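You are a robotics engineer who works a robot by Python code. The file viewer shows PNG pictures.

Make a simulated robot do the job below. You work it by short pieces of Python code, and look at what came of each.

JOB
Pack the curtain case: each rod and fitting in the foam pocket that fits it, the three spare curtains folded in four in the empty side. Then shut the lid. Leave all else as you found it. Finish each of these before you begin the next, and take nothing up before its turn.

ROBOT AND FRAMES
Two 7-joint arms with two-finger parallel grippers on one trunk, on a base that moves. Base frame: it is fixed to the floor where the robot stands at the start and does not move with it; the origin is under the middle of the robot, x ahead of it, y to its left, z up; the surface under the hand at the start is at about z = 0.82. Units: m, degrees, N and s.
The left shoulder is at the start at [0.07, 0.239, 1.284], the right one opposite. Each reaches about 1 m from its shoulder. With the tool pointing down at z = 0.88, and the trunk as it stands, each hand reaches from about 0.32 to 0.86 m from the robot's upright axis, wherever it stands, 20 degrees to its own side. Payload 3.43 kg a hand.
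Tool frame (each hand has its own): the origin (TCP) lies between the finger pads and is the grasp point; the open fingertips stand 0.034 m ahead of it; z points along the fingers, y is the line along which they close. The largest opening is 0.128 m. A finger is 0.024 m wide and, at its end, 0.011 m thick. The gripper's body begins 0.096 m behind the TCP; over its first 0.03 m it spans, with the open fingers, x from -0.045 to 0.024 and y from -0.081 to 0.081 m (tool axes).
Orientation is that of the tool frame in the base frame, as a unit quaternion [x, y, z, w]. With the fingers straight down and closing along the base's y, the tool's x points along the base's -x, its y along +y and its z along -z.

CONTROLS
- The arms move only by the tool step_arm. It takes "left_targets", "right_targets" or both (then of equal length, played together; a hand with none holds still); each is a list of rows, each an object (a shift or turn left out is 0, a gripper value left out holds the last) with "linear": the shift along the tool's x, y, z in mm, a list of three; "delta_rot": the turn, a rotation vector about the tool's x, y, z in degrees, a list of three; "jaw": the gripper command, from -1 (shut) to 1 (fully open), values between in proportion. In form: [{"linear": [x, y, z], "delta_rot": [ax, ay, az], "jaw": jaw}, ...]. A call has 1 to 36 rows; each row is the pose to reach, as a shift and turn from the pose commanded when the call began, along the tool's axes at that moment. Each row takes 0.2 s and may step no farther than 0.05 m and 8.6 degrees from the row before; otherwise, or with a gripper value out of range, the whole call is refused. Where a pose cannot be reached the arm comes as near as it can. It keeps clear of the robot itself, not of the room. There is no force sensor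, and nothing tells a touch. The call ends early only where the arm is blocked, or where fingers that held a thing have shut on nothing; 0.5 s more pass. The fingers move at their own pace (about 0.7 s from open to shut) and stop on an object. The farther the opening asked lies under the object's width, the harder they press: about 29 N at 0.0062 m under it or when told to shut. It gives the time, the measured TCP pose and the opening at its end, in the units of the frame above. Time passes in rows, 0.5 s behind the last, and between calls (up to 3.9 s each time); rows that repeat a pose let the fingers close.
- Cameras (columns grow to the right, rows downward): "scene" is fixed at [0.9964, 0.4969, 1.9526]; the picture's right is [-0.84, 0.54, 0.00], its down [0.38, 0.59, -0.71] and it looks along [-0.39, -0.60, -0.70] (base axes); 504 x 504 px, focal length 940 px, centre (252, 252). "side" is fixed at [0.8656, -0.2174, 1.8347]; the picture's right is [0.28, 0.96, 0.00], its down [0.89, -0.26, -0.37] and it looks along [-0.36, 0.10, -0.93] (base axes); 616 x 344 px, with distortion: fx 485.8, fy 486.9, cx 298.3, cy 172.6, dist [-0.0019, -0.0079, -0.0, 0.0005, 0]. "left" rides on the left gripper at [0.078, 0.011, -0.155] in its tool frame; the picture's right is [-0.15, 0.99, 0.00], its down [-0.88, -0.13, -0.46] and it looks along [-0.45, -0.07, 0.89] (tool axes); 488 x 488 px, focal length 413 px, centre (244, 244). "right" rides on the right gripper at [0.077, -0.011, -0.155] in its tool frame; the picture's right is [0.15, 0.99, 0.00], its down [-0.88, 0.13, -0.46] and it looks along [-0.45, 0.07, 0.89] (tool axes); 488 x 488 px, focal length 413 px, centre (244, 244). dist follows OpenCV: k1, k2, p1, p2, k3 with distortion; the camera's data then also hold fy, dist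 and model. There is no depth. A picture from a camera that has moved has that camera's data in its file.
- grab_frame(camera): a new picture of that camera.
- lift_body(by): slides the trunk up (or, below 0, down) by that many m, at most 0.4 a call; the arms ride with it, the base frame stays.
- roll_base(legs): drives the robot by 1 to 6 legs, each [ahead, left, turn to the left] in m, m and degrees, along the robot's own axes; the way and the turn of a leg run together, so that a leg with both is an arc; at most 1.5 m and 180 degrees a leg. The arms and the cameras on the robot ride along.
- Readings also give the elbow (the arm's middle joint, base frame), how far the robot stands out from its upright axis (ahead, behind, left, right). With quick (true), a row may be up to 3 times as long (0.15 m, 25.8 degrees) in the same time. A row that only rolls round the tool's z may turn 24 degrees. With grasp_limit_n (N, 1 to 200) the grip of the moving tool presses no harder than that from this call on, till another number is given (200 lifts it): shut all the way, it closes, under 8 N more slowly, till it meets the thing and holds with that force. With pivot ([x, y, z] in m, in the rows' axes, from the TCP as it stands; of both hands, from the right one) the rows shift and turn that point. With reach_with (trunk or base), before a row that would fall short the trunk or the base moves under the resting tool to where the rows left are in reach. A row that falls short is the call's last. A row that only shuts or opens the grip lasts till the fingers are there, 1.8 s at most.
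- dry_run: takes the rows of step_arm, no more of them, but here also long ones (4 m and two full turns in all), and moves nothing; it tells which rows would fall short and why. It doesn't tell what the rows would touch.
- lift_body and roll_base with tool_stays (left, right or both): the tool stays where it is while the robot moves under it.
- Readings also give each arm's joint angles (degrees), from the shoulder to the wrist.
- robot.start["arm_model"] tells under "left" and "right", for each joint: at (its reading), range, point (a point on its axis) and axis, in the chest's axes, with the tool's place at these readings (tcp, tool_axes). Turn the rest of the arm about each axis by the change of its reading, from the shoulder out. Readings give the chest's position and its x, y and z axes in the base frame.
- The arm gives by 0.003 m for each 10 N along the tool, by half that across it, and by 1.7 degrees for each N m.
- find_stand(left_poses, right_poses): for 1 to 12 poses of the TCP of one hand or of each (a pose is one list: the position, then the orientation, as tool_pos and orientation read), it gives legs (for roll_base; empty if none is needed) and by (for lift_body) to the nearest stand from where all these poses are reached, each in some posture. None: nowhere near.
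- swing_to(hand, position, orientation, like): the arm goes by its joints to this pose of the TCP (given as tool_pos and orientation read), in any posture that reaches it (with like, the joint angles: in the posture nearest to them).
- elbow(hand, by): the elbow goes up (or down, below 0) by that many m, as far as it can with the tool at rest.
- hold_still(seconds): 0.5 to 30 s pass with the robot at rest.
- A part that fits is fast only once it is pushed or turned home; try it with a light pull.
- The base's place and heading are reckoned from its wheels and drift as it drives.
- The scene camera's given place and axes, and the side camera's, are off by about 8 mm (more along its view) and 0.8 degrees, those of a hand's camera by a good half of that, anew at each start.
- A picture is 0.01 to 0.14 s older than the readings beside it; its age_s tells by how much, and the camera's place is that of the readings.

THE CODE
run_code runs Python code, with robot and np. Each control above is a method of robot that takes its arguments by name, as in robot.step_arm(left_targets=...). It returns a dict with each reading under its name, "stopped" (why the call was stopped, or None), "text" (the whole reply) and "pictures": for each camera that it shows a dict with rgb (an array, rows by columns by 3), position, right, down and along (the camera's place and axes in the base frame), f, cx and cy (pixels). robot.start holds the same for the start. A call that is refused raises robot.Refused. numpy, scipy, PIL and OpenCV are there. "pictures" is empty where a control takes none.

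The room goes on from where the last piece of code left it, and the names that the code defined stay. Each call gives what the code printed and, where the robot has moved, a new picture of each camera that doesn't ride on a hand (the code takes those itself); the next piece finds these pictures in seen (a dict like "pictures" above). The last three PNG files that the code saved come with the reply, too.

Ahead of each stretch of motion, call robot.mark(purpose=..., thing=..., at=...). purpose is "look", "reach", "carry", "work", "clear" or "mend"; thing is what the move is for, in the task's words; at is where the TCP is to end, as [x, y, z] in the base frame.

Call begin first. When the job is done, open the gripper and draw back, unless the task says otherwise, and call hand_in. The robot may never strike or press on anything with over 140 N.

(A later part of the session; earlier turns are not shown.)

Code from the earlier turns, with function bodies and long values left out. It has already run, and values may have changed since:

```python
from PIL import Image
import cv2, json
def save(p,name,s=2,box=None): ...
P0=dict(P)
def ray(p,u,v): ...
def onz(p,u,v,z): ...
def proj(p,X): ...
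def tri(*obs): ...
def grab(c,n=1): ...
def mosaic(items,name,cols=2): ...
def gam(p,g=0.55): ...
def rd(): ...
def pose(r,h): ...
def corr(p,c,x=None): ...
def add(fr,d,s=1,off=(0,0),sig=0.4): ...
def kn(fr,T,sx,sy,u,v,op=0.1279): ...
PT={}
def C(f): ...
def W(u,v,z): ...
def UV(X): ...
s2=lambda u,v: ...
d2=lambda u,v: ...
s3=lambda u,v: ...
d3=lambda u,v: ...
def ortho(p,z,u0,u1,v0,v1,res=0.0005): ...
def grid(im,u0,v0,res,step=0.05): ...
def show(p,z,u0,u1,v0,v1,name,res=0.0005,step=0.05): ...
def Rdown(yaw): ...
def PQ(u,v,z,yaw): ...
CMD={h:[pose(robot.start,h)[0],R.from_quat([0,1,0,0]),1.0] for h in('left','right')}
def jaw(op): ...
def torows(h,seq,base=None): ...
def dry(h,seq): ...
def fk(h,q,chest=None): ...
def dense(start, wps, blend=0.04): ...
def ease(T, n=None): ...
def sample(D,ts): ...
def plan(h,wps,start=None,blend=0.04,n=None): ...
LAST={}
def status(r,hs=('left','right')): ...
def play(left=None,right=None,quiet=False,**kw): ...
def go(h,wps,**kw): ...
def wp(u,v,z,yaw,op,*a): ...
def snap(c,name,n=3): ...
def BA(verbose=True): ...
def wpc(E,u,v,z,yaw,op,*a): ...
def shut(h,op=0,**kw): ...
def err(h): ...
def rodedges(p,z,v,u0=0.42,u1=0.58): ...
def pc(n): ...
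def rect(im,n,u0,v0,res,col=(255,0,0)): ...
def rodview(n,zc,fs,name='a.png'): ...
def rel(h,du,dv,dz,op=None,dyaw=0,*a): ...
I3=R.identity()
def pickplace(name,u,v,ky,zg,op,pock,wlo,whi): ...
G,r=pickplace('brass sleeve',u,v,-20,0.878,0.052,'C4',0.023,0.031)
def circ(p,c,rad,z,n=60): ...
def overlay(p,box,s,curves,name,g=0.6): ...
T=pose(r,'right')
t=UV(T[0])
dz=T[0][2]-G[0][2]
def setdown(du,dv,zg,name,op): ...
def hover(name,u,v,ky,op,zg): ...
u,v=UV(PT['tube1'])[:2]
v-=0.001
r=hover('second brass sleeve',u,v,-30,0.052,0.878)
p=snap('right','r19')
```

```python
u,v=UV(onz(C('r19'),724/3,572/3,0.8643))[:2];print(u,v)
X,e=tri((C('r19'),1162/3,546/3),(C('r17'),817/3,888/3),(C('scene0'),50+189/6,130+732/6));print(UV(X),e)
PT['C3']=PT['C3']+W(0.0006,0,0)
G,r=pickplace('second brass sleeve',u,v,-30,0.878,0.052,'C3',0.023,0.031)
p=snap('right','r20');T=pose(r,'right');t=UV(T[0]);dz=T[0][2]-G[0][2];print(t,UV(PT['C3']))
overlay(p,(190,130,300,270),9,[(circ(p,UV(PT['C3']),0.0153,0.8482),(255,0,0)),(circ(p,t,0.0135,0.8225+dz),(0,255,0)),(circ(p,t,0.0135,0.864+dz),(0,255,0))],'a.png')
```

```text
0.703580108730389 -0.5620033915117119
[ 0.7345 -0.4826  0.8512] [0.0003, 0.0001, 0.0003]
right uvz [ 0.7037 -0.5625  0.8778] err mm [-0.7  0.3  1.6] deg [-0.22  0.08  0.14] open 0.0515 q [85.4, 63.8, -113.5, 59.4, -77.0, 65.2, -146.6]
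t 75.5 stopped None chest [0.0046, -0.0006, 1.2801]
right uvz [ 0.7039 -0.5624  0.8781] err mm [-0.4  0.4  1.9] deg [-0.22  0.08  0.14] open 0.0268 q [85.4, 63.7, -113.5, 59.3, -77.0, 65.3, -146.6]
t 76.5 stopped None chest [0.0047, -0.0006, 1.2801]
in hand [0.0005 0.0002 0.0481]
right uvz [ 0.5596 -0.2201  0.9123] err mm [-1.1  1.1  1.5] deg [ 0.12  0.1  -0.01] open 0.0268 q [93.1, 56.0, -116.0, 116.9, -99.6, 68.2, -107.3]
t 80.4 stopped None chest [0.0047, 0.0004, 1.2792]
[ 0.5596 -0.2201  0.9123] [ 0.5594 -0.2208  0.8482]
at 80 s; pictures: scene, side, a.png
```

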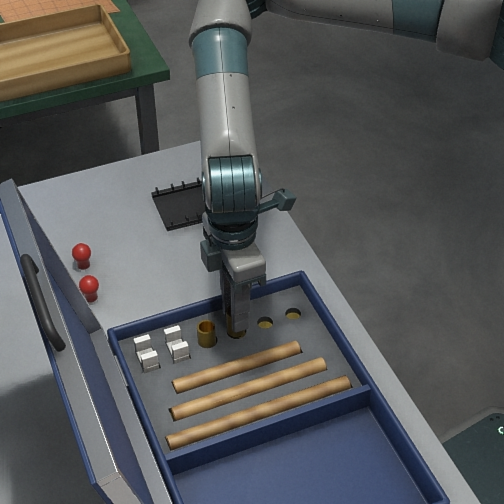

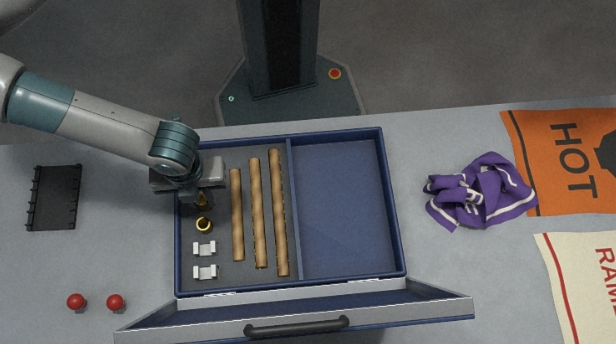

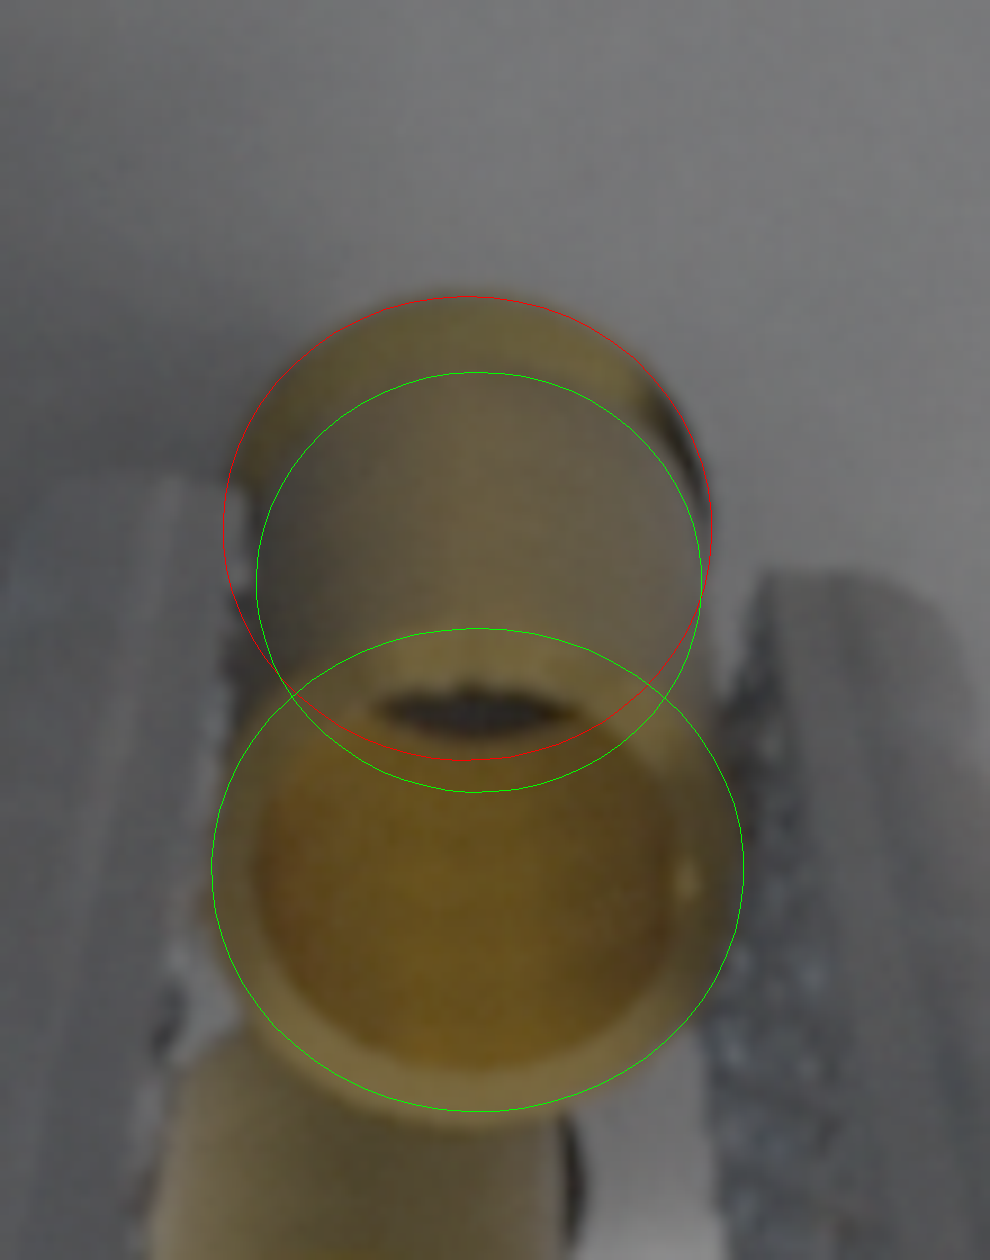

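```python
r=setdown(-0.0004,-0.0003,G[0][2],'second brass sleeve',0.040)
u,v=0.7345,-0.4826
r=hover('red finial',u,v,-25,0.052,0.876)
p=snap('right','r21');save(p,'a.png',3)
```

```text
right uvz [ 0.5592 -0.2212  0.896 ] err mm [-1.2  0.3  1.7] deg [ 0.12  0.1  -0.01] open 0.0268 q [91.3, 55.6, -116.3, 116.1, -101.1, 67.0, -107.2]
t 81.6 stopped None chest [0.0048, 0.0004, 1.2792]
right uvz [ 0.5594 -0.221   0.8958] err mm [-1.   0.4  1.5] deg [ 0.01  0.11 -0.01] open 0.0398 q [91.2, 55.5, -116.3, 116.0, -101.1, 67.0, -107.2]
t 82.5 stopped None chest [0.0046, 0.0004, 1.2792]
right uvz [ 0.7346 -0.482   0.9251] err mm [-0.5  0.5  1.3] deg [-0.18  0.18  0.15] open 0.052 q [90.6, 59.9, -111.7, 65.5, -80.7, 70.8, -140.8]
t 85.7 stopped None chest [0.0049, -0.0003, 1.2785]
at 86 s; pictures: scene, side, b.png, a.png
```

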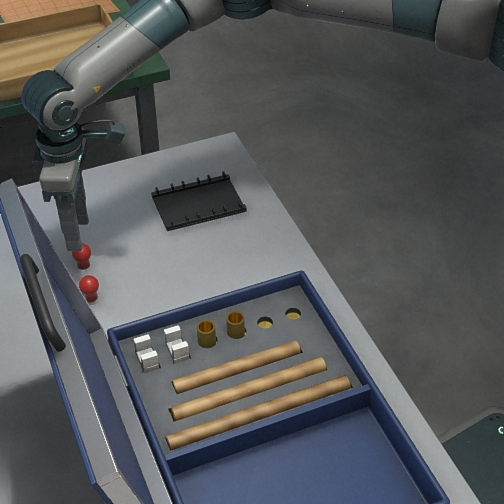

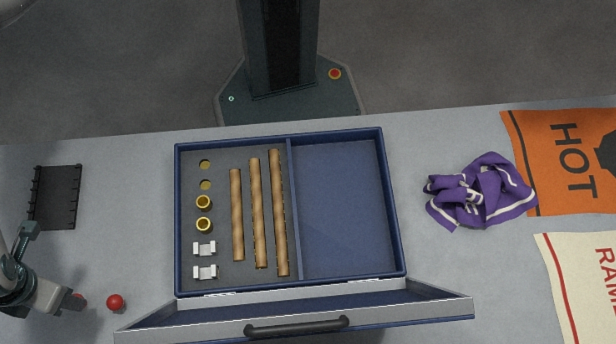

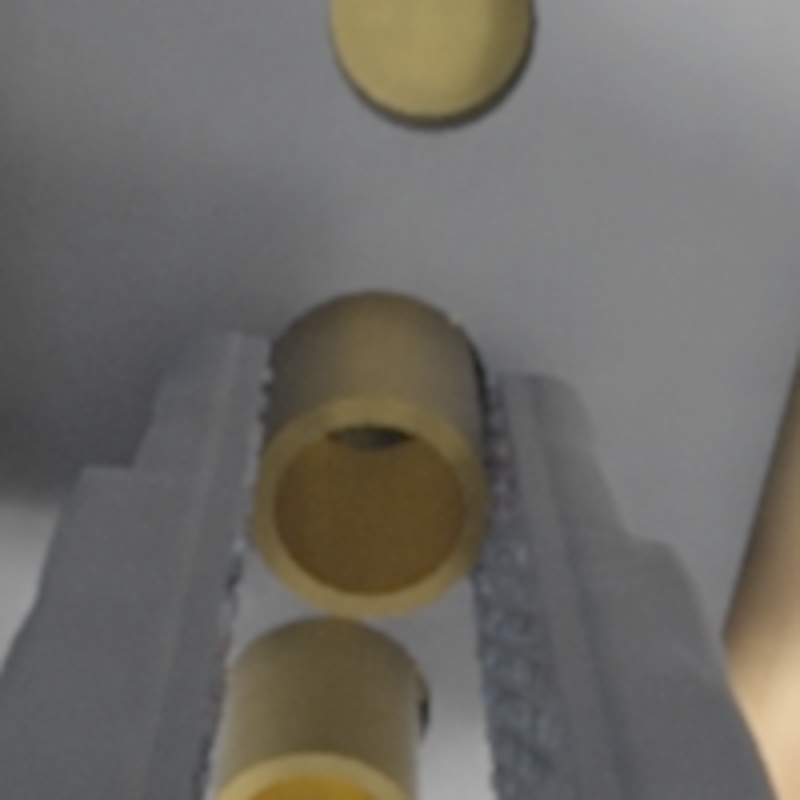

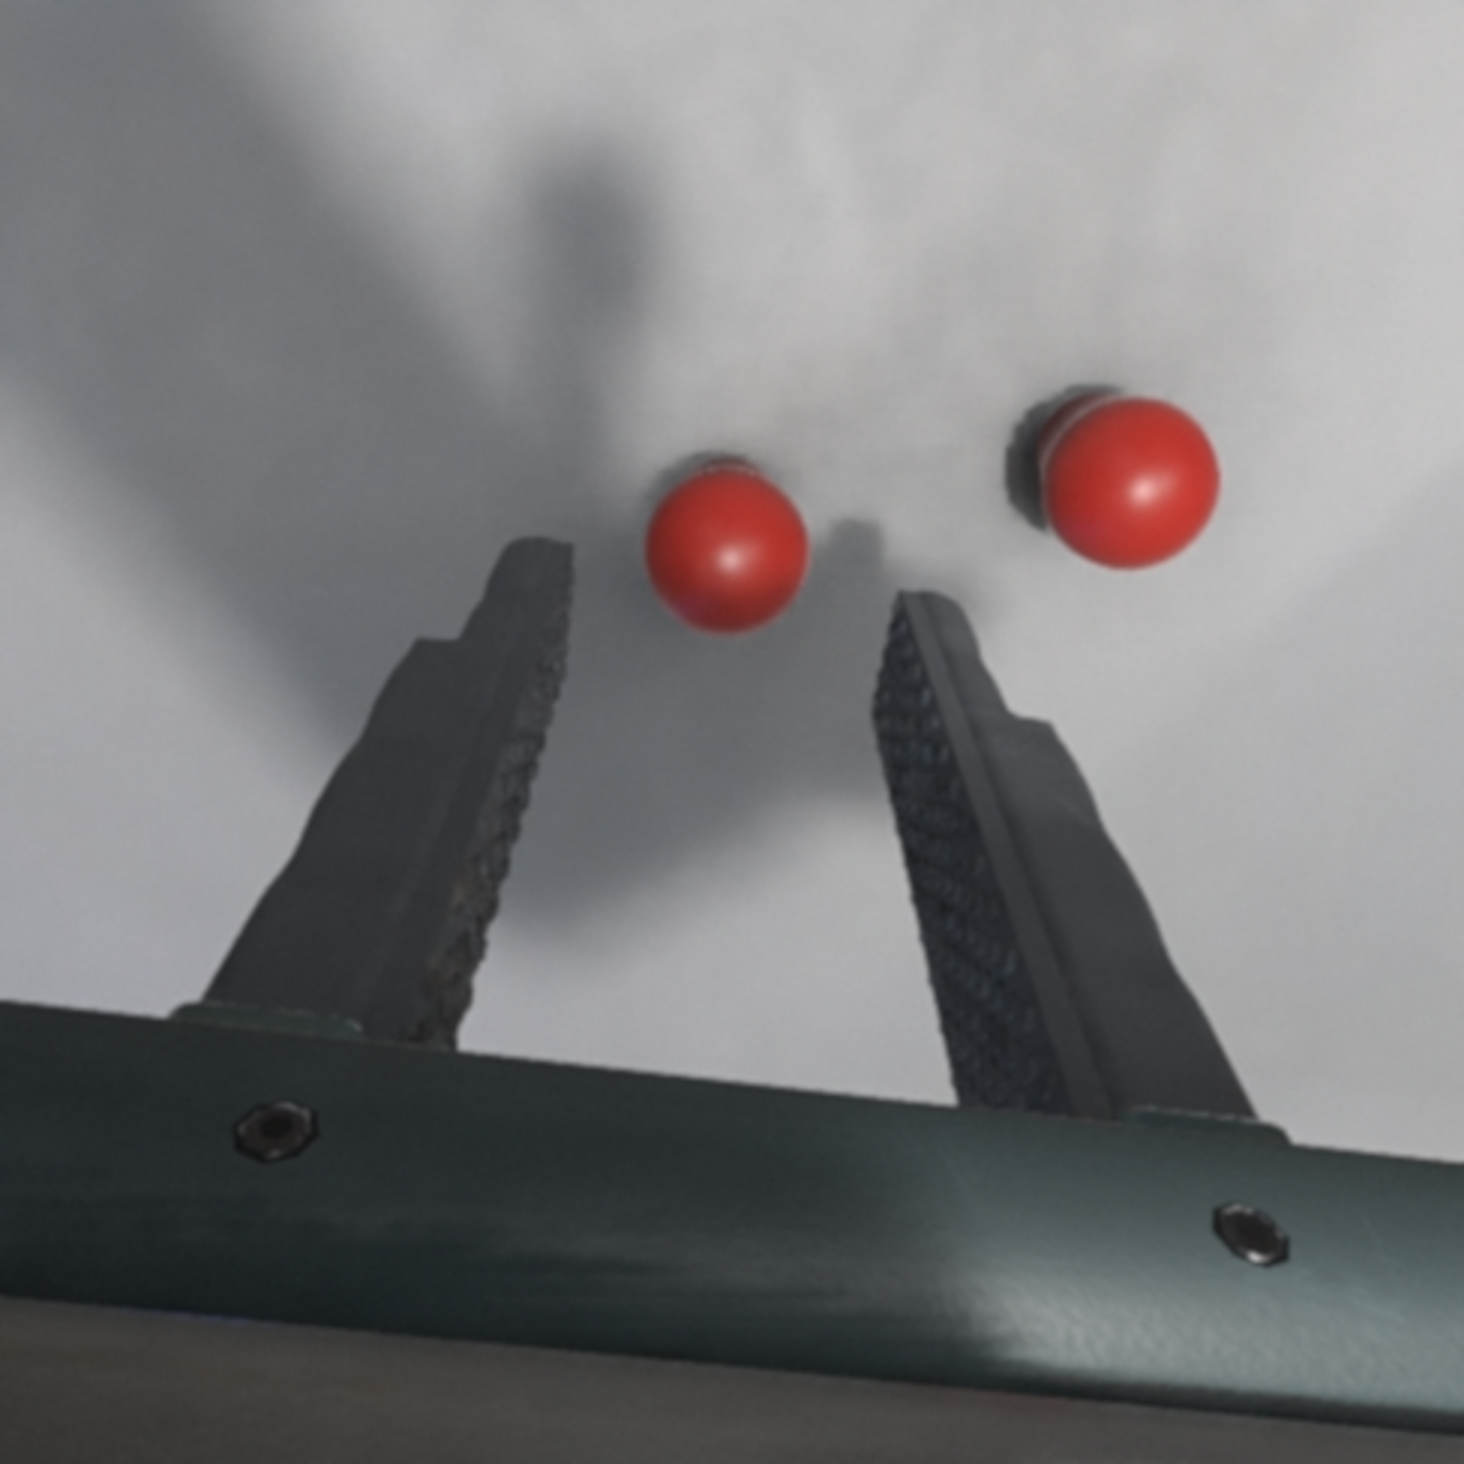

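```python
X,e=tri((C('r19'),1162/3,546/3),(C('r17'),817/3,888/3),(C('r21'),727/3,551/3),(C('scene0'),50+189/6,130+732/6));print(UV(X),e)
X2,e=tri((C('r17'),1172/3,863/3),(C('r21'),1132/3,483/3),(C('scene0'),50+234/6,130+927/6));print(UV(X2),e)
u,v=UV(onz(C('r21'),727/3,551/3,X[2]))[:2];print(u,v)
PT['C2']=PT['C2']+W(0.0004,0,0);PT['C1']=PT['C1']+W(0.0004,0,0)
G,r=pickplace('red finial',u,v,-25,0.876,0.052,'C2',0.026,0.034)
p=snap('right','r22');T=pose(r,'right');t=UV(T[0]);dz=T[0][2]-G[0][2];print(t,UV(PT['C2']))
overlay(p,(190,130,300,270),9,[(circ(p,UV(PT['C2']),0.0123,0.8482),(255,0,0)),(circ(p,t,0.0105,0.8225+dz),(0,255,0)),(circ(p,t,0.015,X[2]+dz),(0,255,0))],'a.png')
q=snap('scene','scene22');c0=proj(q,PT['C2'])[0].round().astype(int)
overlay(q,(c0[0]-35,c0[1]-60,c0[0]+35,c0[1]+25),12,[(circ(q,UV(PT['C2']),0.0123,0.8482),(255,0,0)),(circ(q,t,0.0105,0.8225+dz),(0,255,0))],'b.png')
```

```text
[ 0.7344 -0.4825  0.8512] [0.0002, 0.0001, 0.0003, 0.0004]
[ 0.7431 -0.4046  0.8513] [0.0003, 0.0003, 0.0002]
0.7341460192599232 -0.48234829127208584
right uvz [ 0.7339 -0.4822  0.876 ] err mm [-0.8  0.7  1.3] deg [-0.26  0.32  0.29] open 0.052 q [85.8, 57.8, -112.9, 62.2, -79.2, 65.6, -142.3]
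t 87.0 stopped None chest [0.0049, -0.0003, 1.2792]
right uvz [ 0.734  -0.482   0.8764] err mm [-0.6  0.9  1.7] deg [-0.11  0.04 -0.18] open 0.0312 q [85.7, 58.1, -112.7, 62.4, -79.2, 65.3, -141.9]
t 88.1 stopped None chest [0.0048, -0.0002, 1.2792]
in hand [-0.0002 -0.0004  0.0464]
right uvz [ 0.511  -0.2197  0.9099] err mm [-0.8  1.4  1.1] deg [-0.12 -0.1  -0.13] open 0.0312 q [91.9, 58.3, -116.6, 125.4, -104.6, 69.3, -99.9]
t 91.5 stopped None chest [0.0045, 0.0004, 1.2803]
[ 0.511  -0.2197  0.9099] [ 0.5112 -0.2208  0.8482]
at 92 s; pictures: scene, side, a.png, b.png
```

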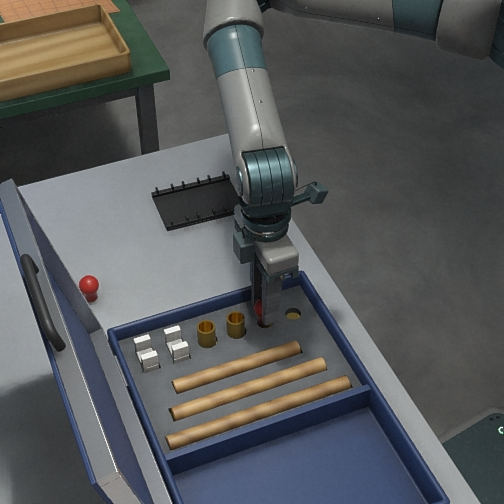

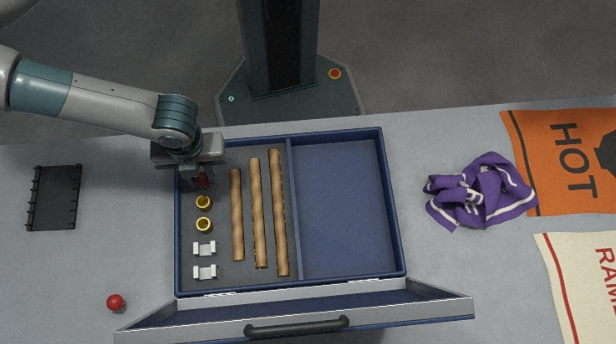

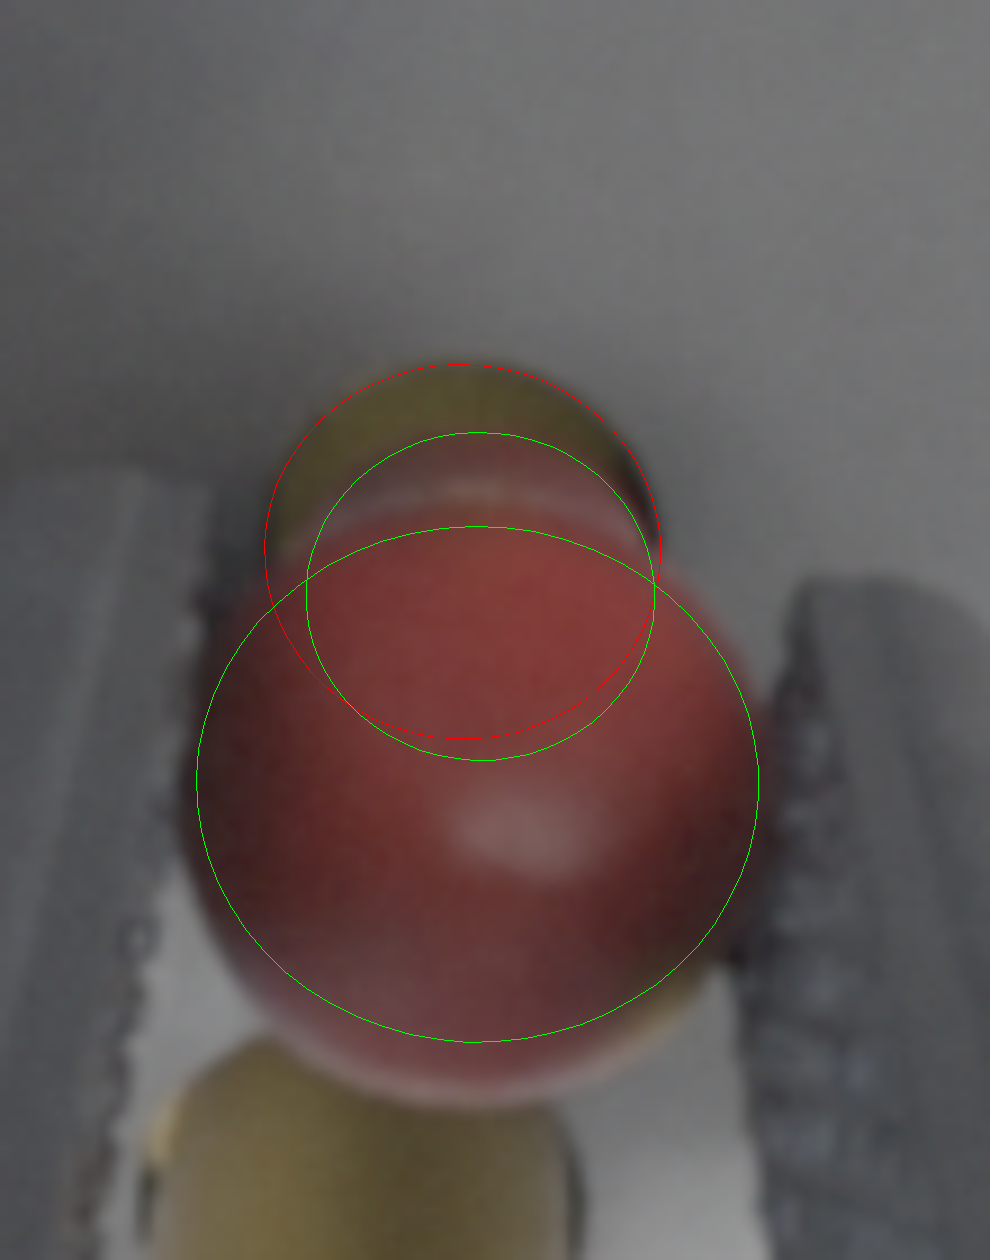

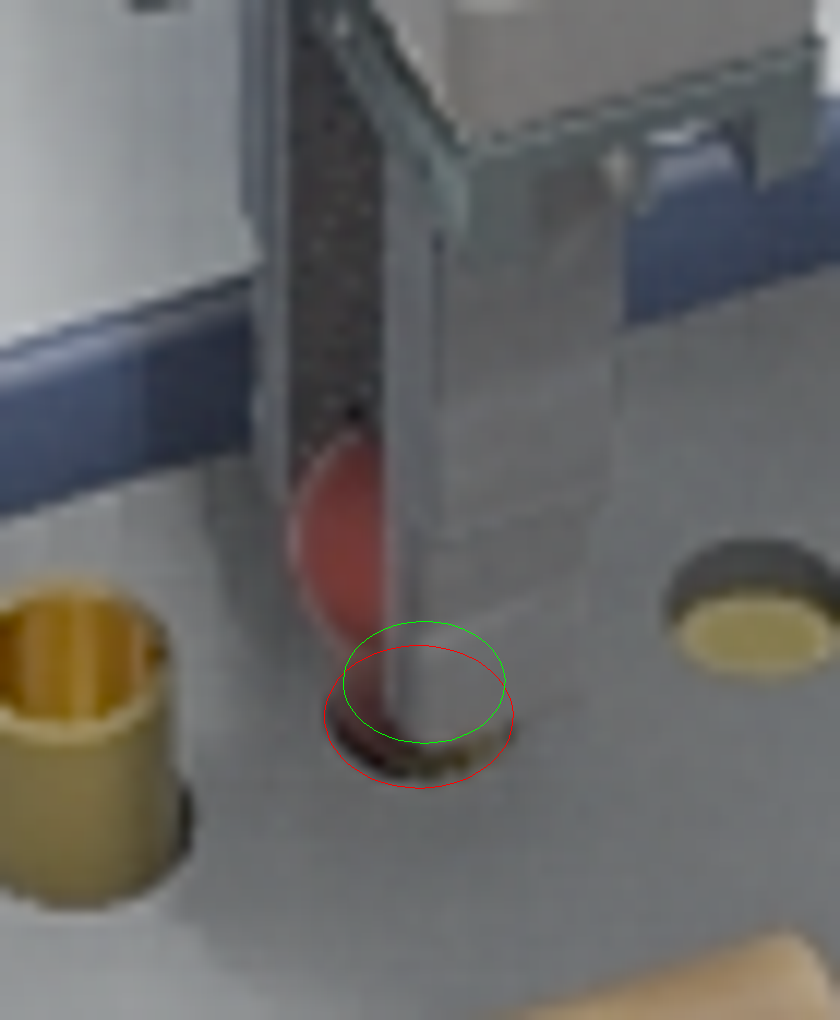

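```python
r=setdown(0.0,-0.0006,G[0][2],'red finial',0.044)
u,v=UV(X2)[:2]
r=hover('second red finial',u,v,-20,0.052,0.876)
p=snap('right','r23');save(p,'a.png',3)
```

```text
right uvz [ 0.5105 -0.2204  0.8944] err mm [-1.3  1.4  1.4] deg [-0.12 -0.1  -0.13] open 0.0312 q [90.1, 58.0, -116.9, 124.6, -106.3, 68.1, -99.7]
t 93.0 stopped None chest [0.0045, 0.0004, 1.2803]
right uvz [ 0.5111 -0.2209  0.8947] err mm [-0.8  0.8  1.7] deg [-0.12 -0.1  -0.13] open 0.0442 q [90.1, 58.0, -116.9, 124.4, -106.2, 68.1, -99.9]
t 94.0 stopped None chest [0.0045, 0.0004, 1.2803]
right uvz [ 0.743  -0.4043  0.925 ] err mm [-0.9  0.2  1.2] deg [-0.14 -0.08  0.15] open 0.052 q [91.1, 55.7, -111.8, 71.1, -82.5, 70.2, -135.7]
t 96.9 stopped None chest [0.0049, -0.0, 1.279]
at 97 s; pictures: scene, side, b.png, a.png
```

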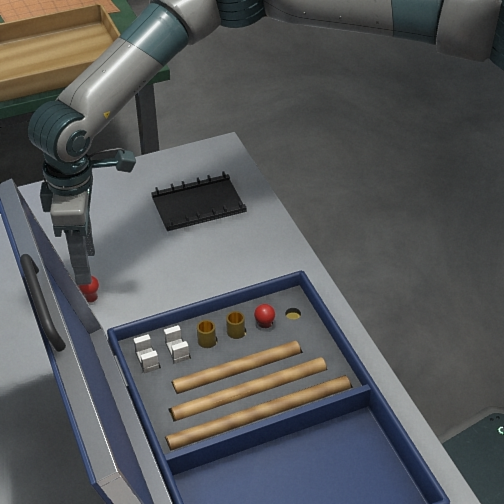

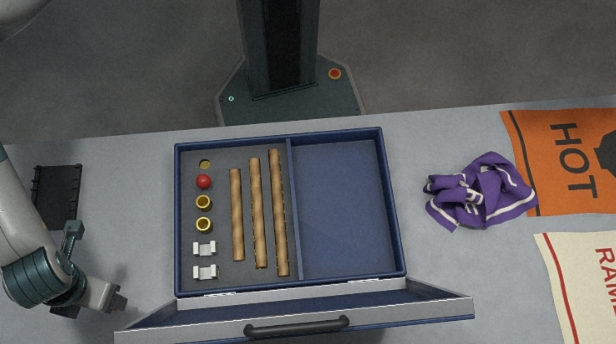

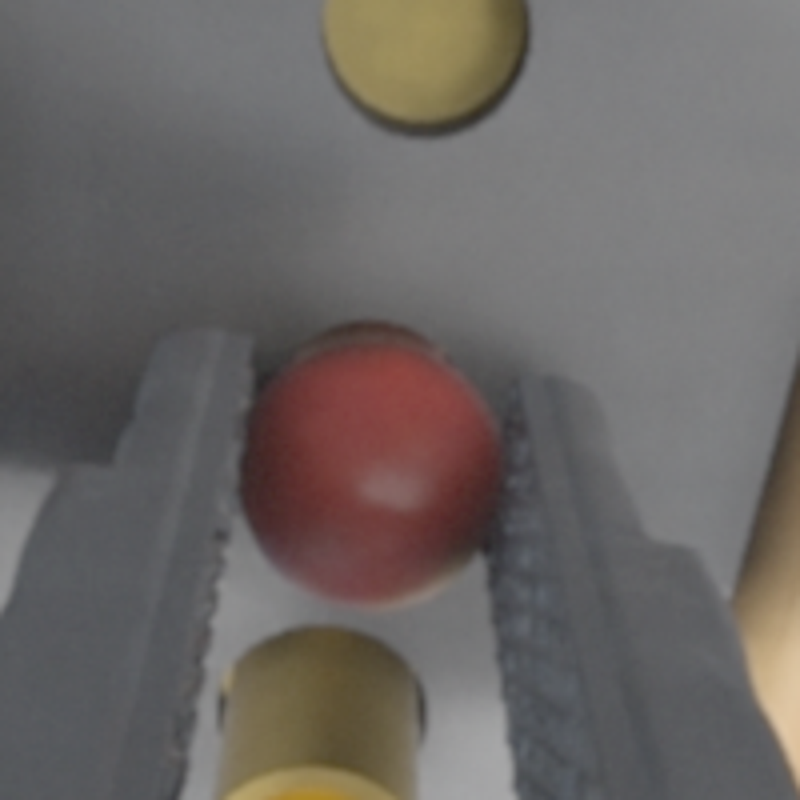

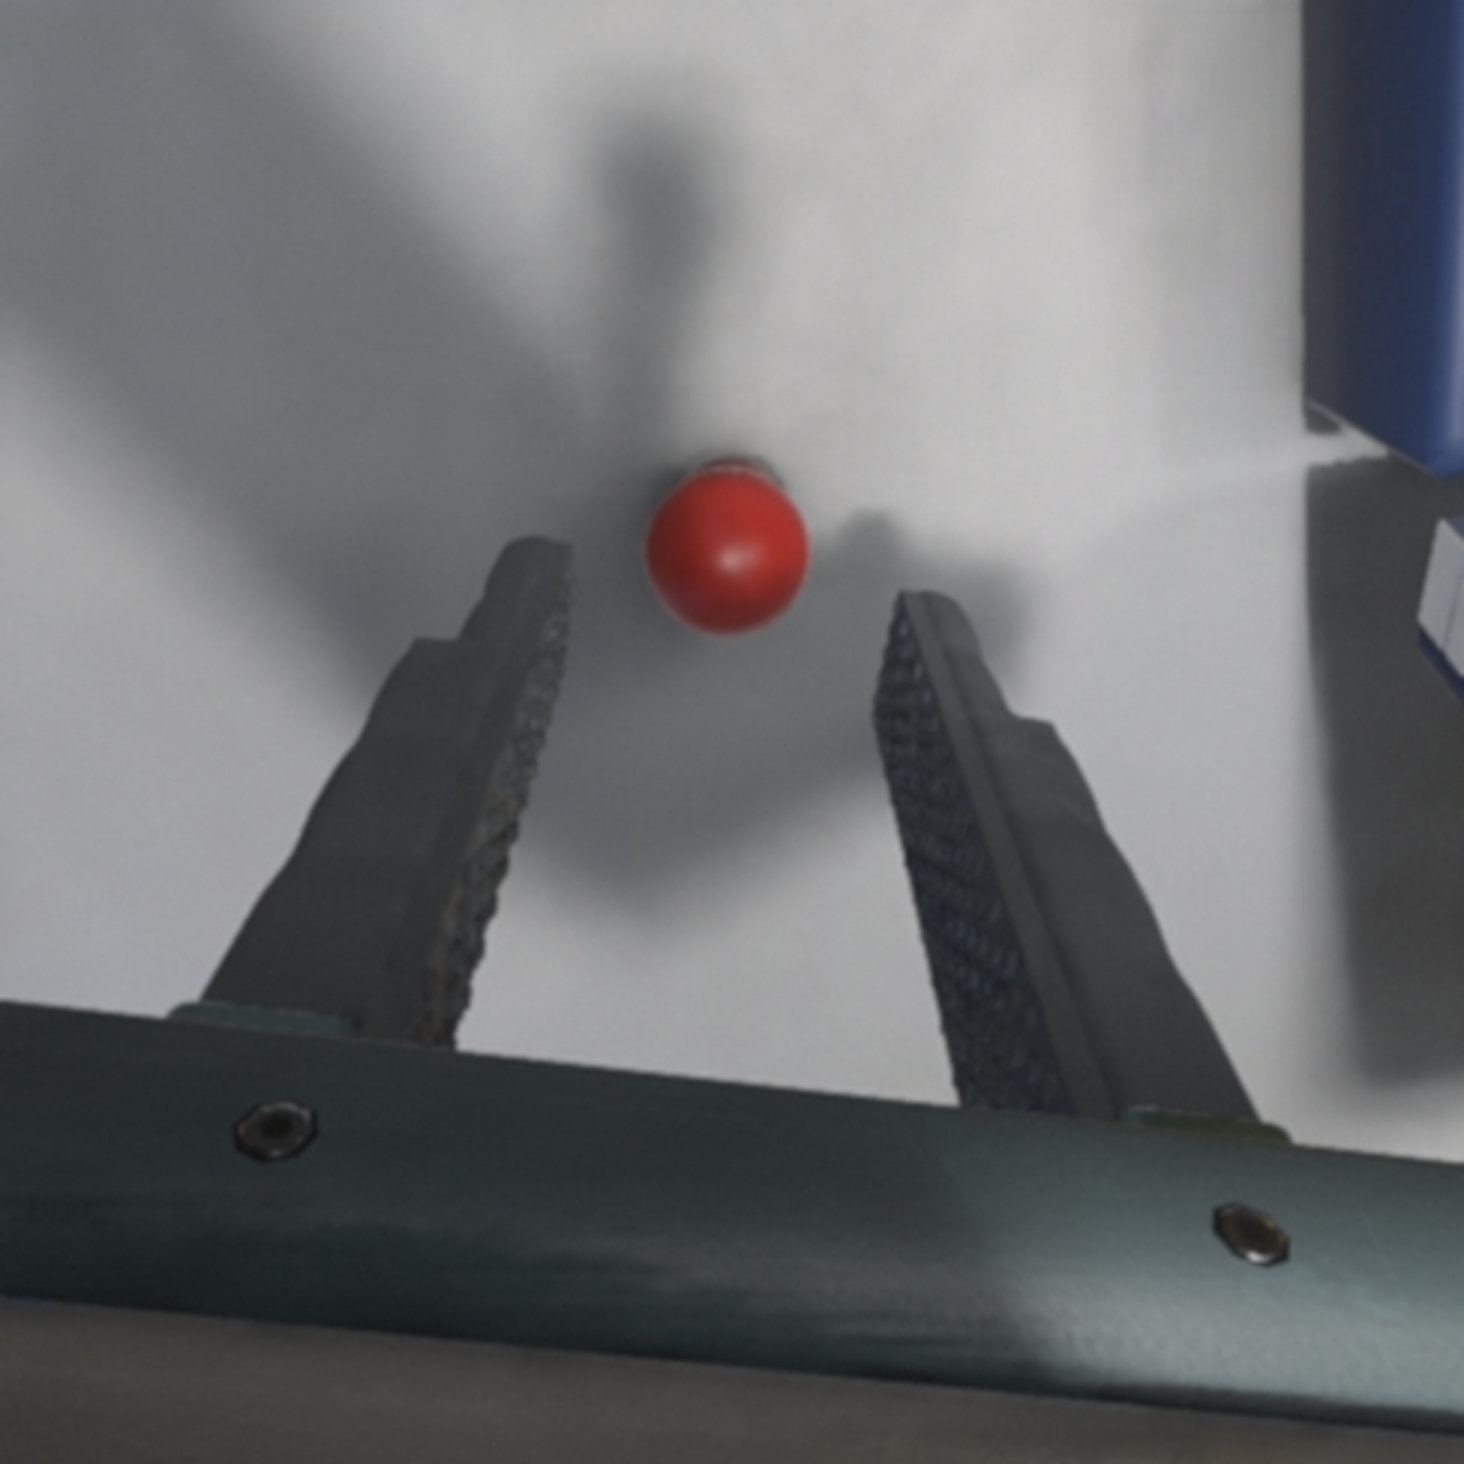

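```python
u,v=UV(onz(C('r23'),727/3,552/3,X[2]))[:2];print(u,v)
PT['C1']=PT['C1']+W(0,-0.0005,0)
G,r=pickplace('second red finial',u,v,-20,0.876,0.052,'C1',0.026,0.034)
p=snap('right','r24');T=pose(r,'right');t=UV(T[0]);dz=T[0][2]-G[0][2];print(t,UV(PT['C1']))
overlay(p,(190,130,300,270),9,[(circ(p,UV(PT['C1']),0.0123,0.8482),(255,0,0)),(circ(p,t,0.0105,0.8225+dz),(0,255,0)),(circ(p,t,0.015,X[2]+dz),(0,255,0))],'a.png')
```

```text
0.742961887834792 -0.4048117993035272
right uvz [ 0.7429 -0.405   0.8767] err mm [-1.   0.   1.9] deg [-0.28 -0.16  0.31] open 0.052 q [87.2, 53.8, -113.7, 68.1, -81.5, 65.2, -137.0]
t 98.2 stopped None chest [0.005, -0.0, 1.2774]
right uvz [ 0.7429 -0.4049  0.8765] err mm [-1.   0.1  1.7] deg [-0.25 -0.05  0.31] open 0.0312 q [87.2, 53.7, -113.7, 67.9, -81.4, 65.3, -137.1]
t 99.2 stopped None chest [0.005, -0.0, 1.2774]
in hand [-0.      0.0002  0.0465]
right uvz [ 0.4627 -0.221   0.9098] err mm [-1.2  0.6  1. ] deg [-0.21  0.25 -0.13] open 0.0312 q [91.2, 60.2, -118.0, 133.3, -108.7, 70.5, -93.4]
t 102.5 stopped None chest [0.0043, 0.0004, 1.2807]
[ 0.4627 -0.221   0.9098] [ 0.4631 -0.2213  0.8482]
at 103 s; pictures: scene, side, a.png
```

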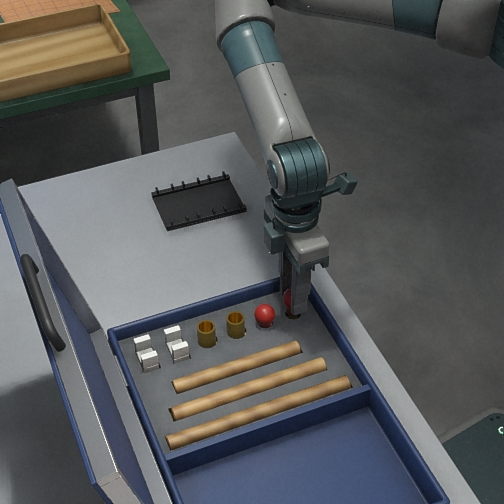

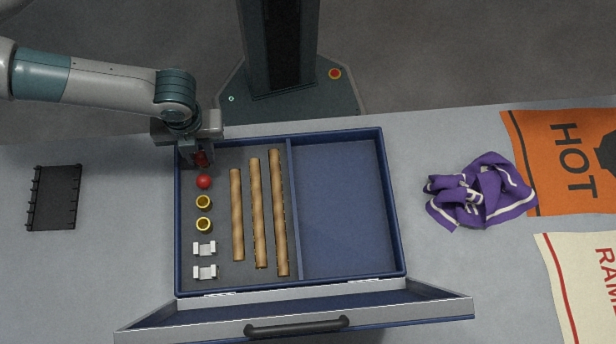

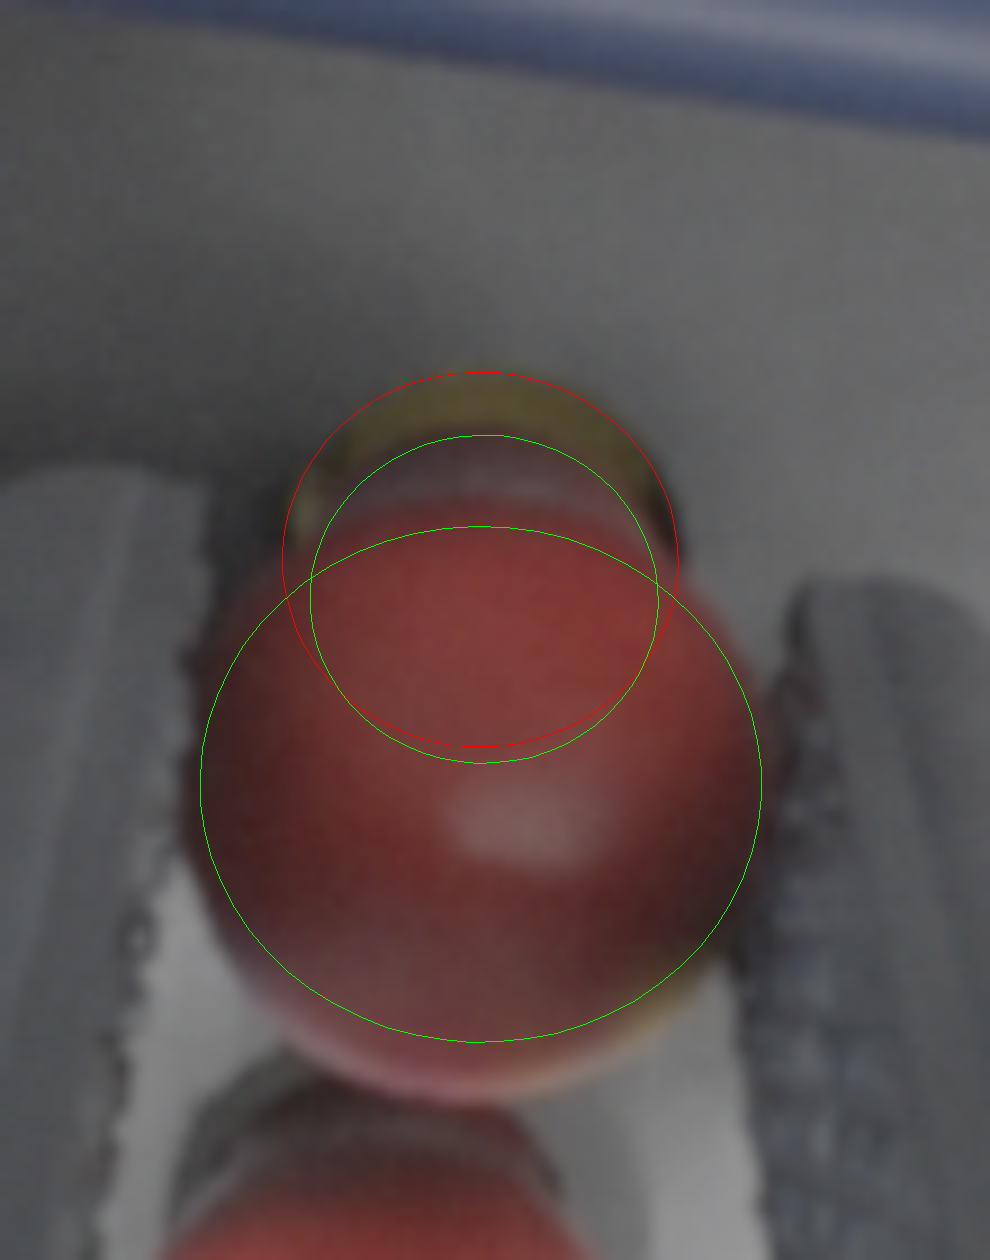

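```python
r=setdown(0.0006,0.0002,G[0][2],'second red finial',0.044)
print(r['text'])
p=snap('left','l2',5);save(p,'a.png',8,(45,100,230,240))
q=snap('side','side25',8);save(q,'b.png',11,(410,140,550,240))
save(P0['left'],'c.png',8,(270,90,460,235))
```

```text
right uvz [ 0.4639 -0.2211  0.8944] err mm [-0.7  0.2  1.2] deg [-0.21  0.25 -0.13] open 0.0312 q [89.3, 59.6, -118.4, 132.1, -110.6, 69.4, -93.3]
t 103.7 stopped None chest [0.0043, 0.0003, 1.2807]
right uvz [ 0.4633 -0.2215  0.8947] err mm [-1.3 -0.1  1.5] deg [ 0.24  0.09 -0.13] open 0.0442 q [89.2, 60.0, -118.3, 132.3, -110.8, 69.0, -93.4]
t 104.3 stopped None chest [0.0042, 0.0003, 1.2807]
time: 104.3
left_tool_pos: [0.5647, 0.4863, 1.331]
left_orientation: [0.088, 0.996, 0.0, 0.001]
left_opening: 0.1279
left_joint angles: [128.2, 58.9, -102.1, 83.0, -72.8, 112.7, -164.6]
left_elbow: [0.27, 0.59, 1.429]
right_tool_pos: [0.4162, -0.3009, 0.8947]
right_orientation: [0.091, 0.996, 0.002, -0.001]
right_opening: 0.0442
right_joint angles: [89.2, 60.0, -118.3, 132.3, -110.8, 69.0, -93.4]
right_elbow: [0.309, -0.596, 1.262]
right joints allow a turn about the tool's z of: [270.0, -80.0]
trunk travel left (down, up): [-0.759, 0.181]
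robot x, y, heading: [0.0005, -0.0021, -0.1]
stands out: [0.62, 0.3, 0.66, 0.67]
chest position: [0.0042, 0.0003, 1.2807]
chest axes: [[1.0, 0.0, -0.0033], [0.0, 1.0, -0.0003], [0.0033, 0.0003, 1.0]]
at 104 s; pictures: scene, side, a.png, b.png, c.png
```

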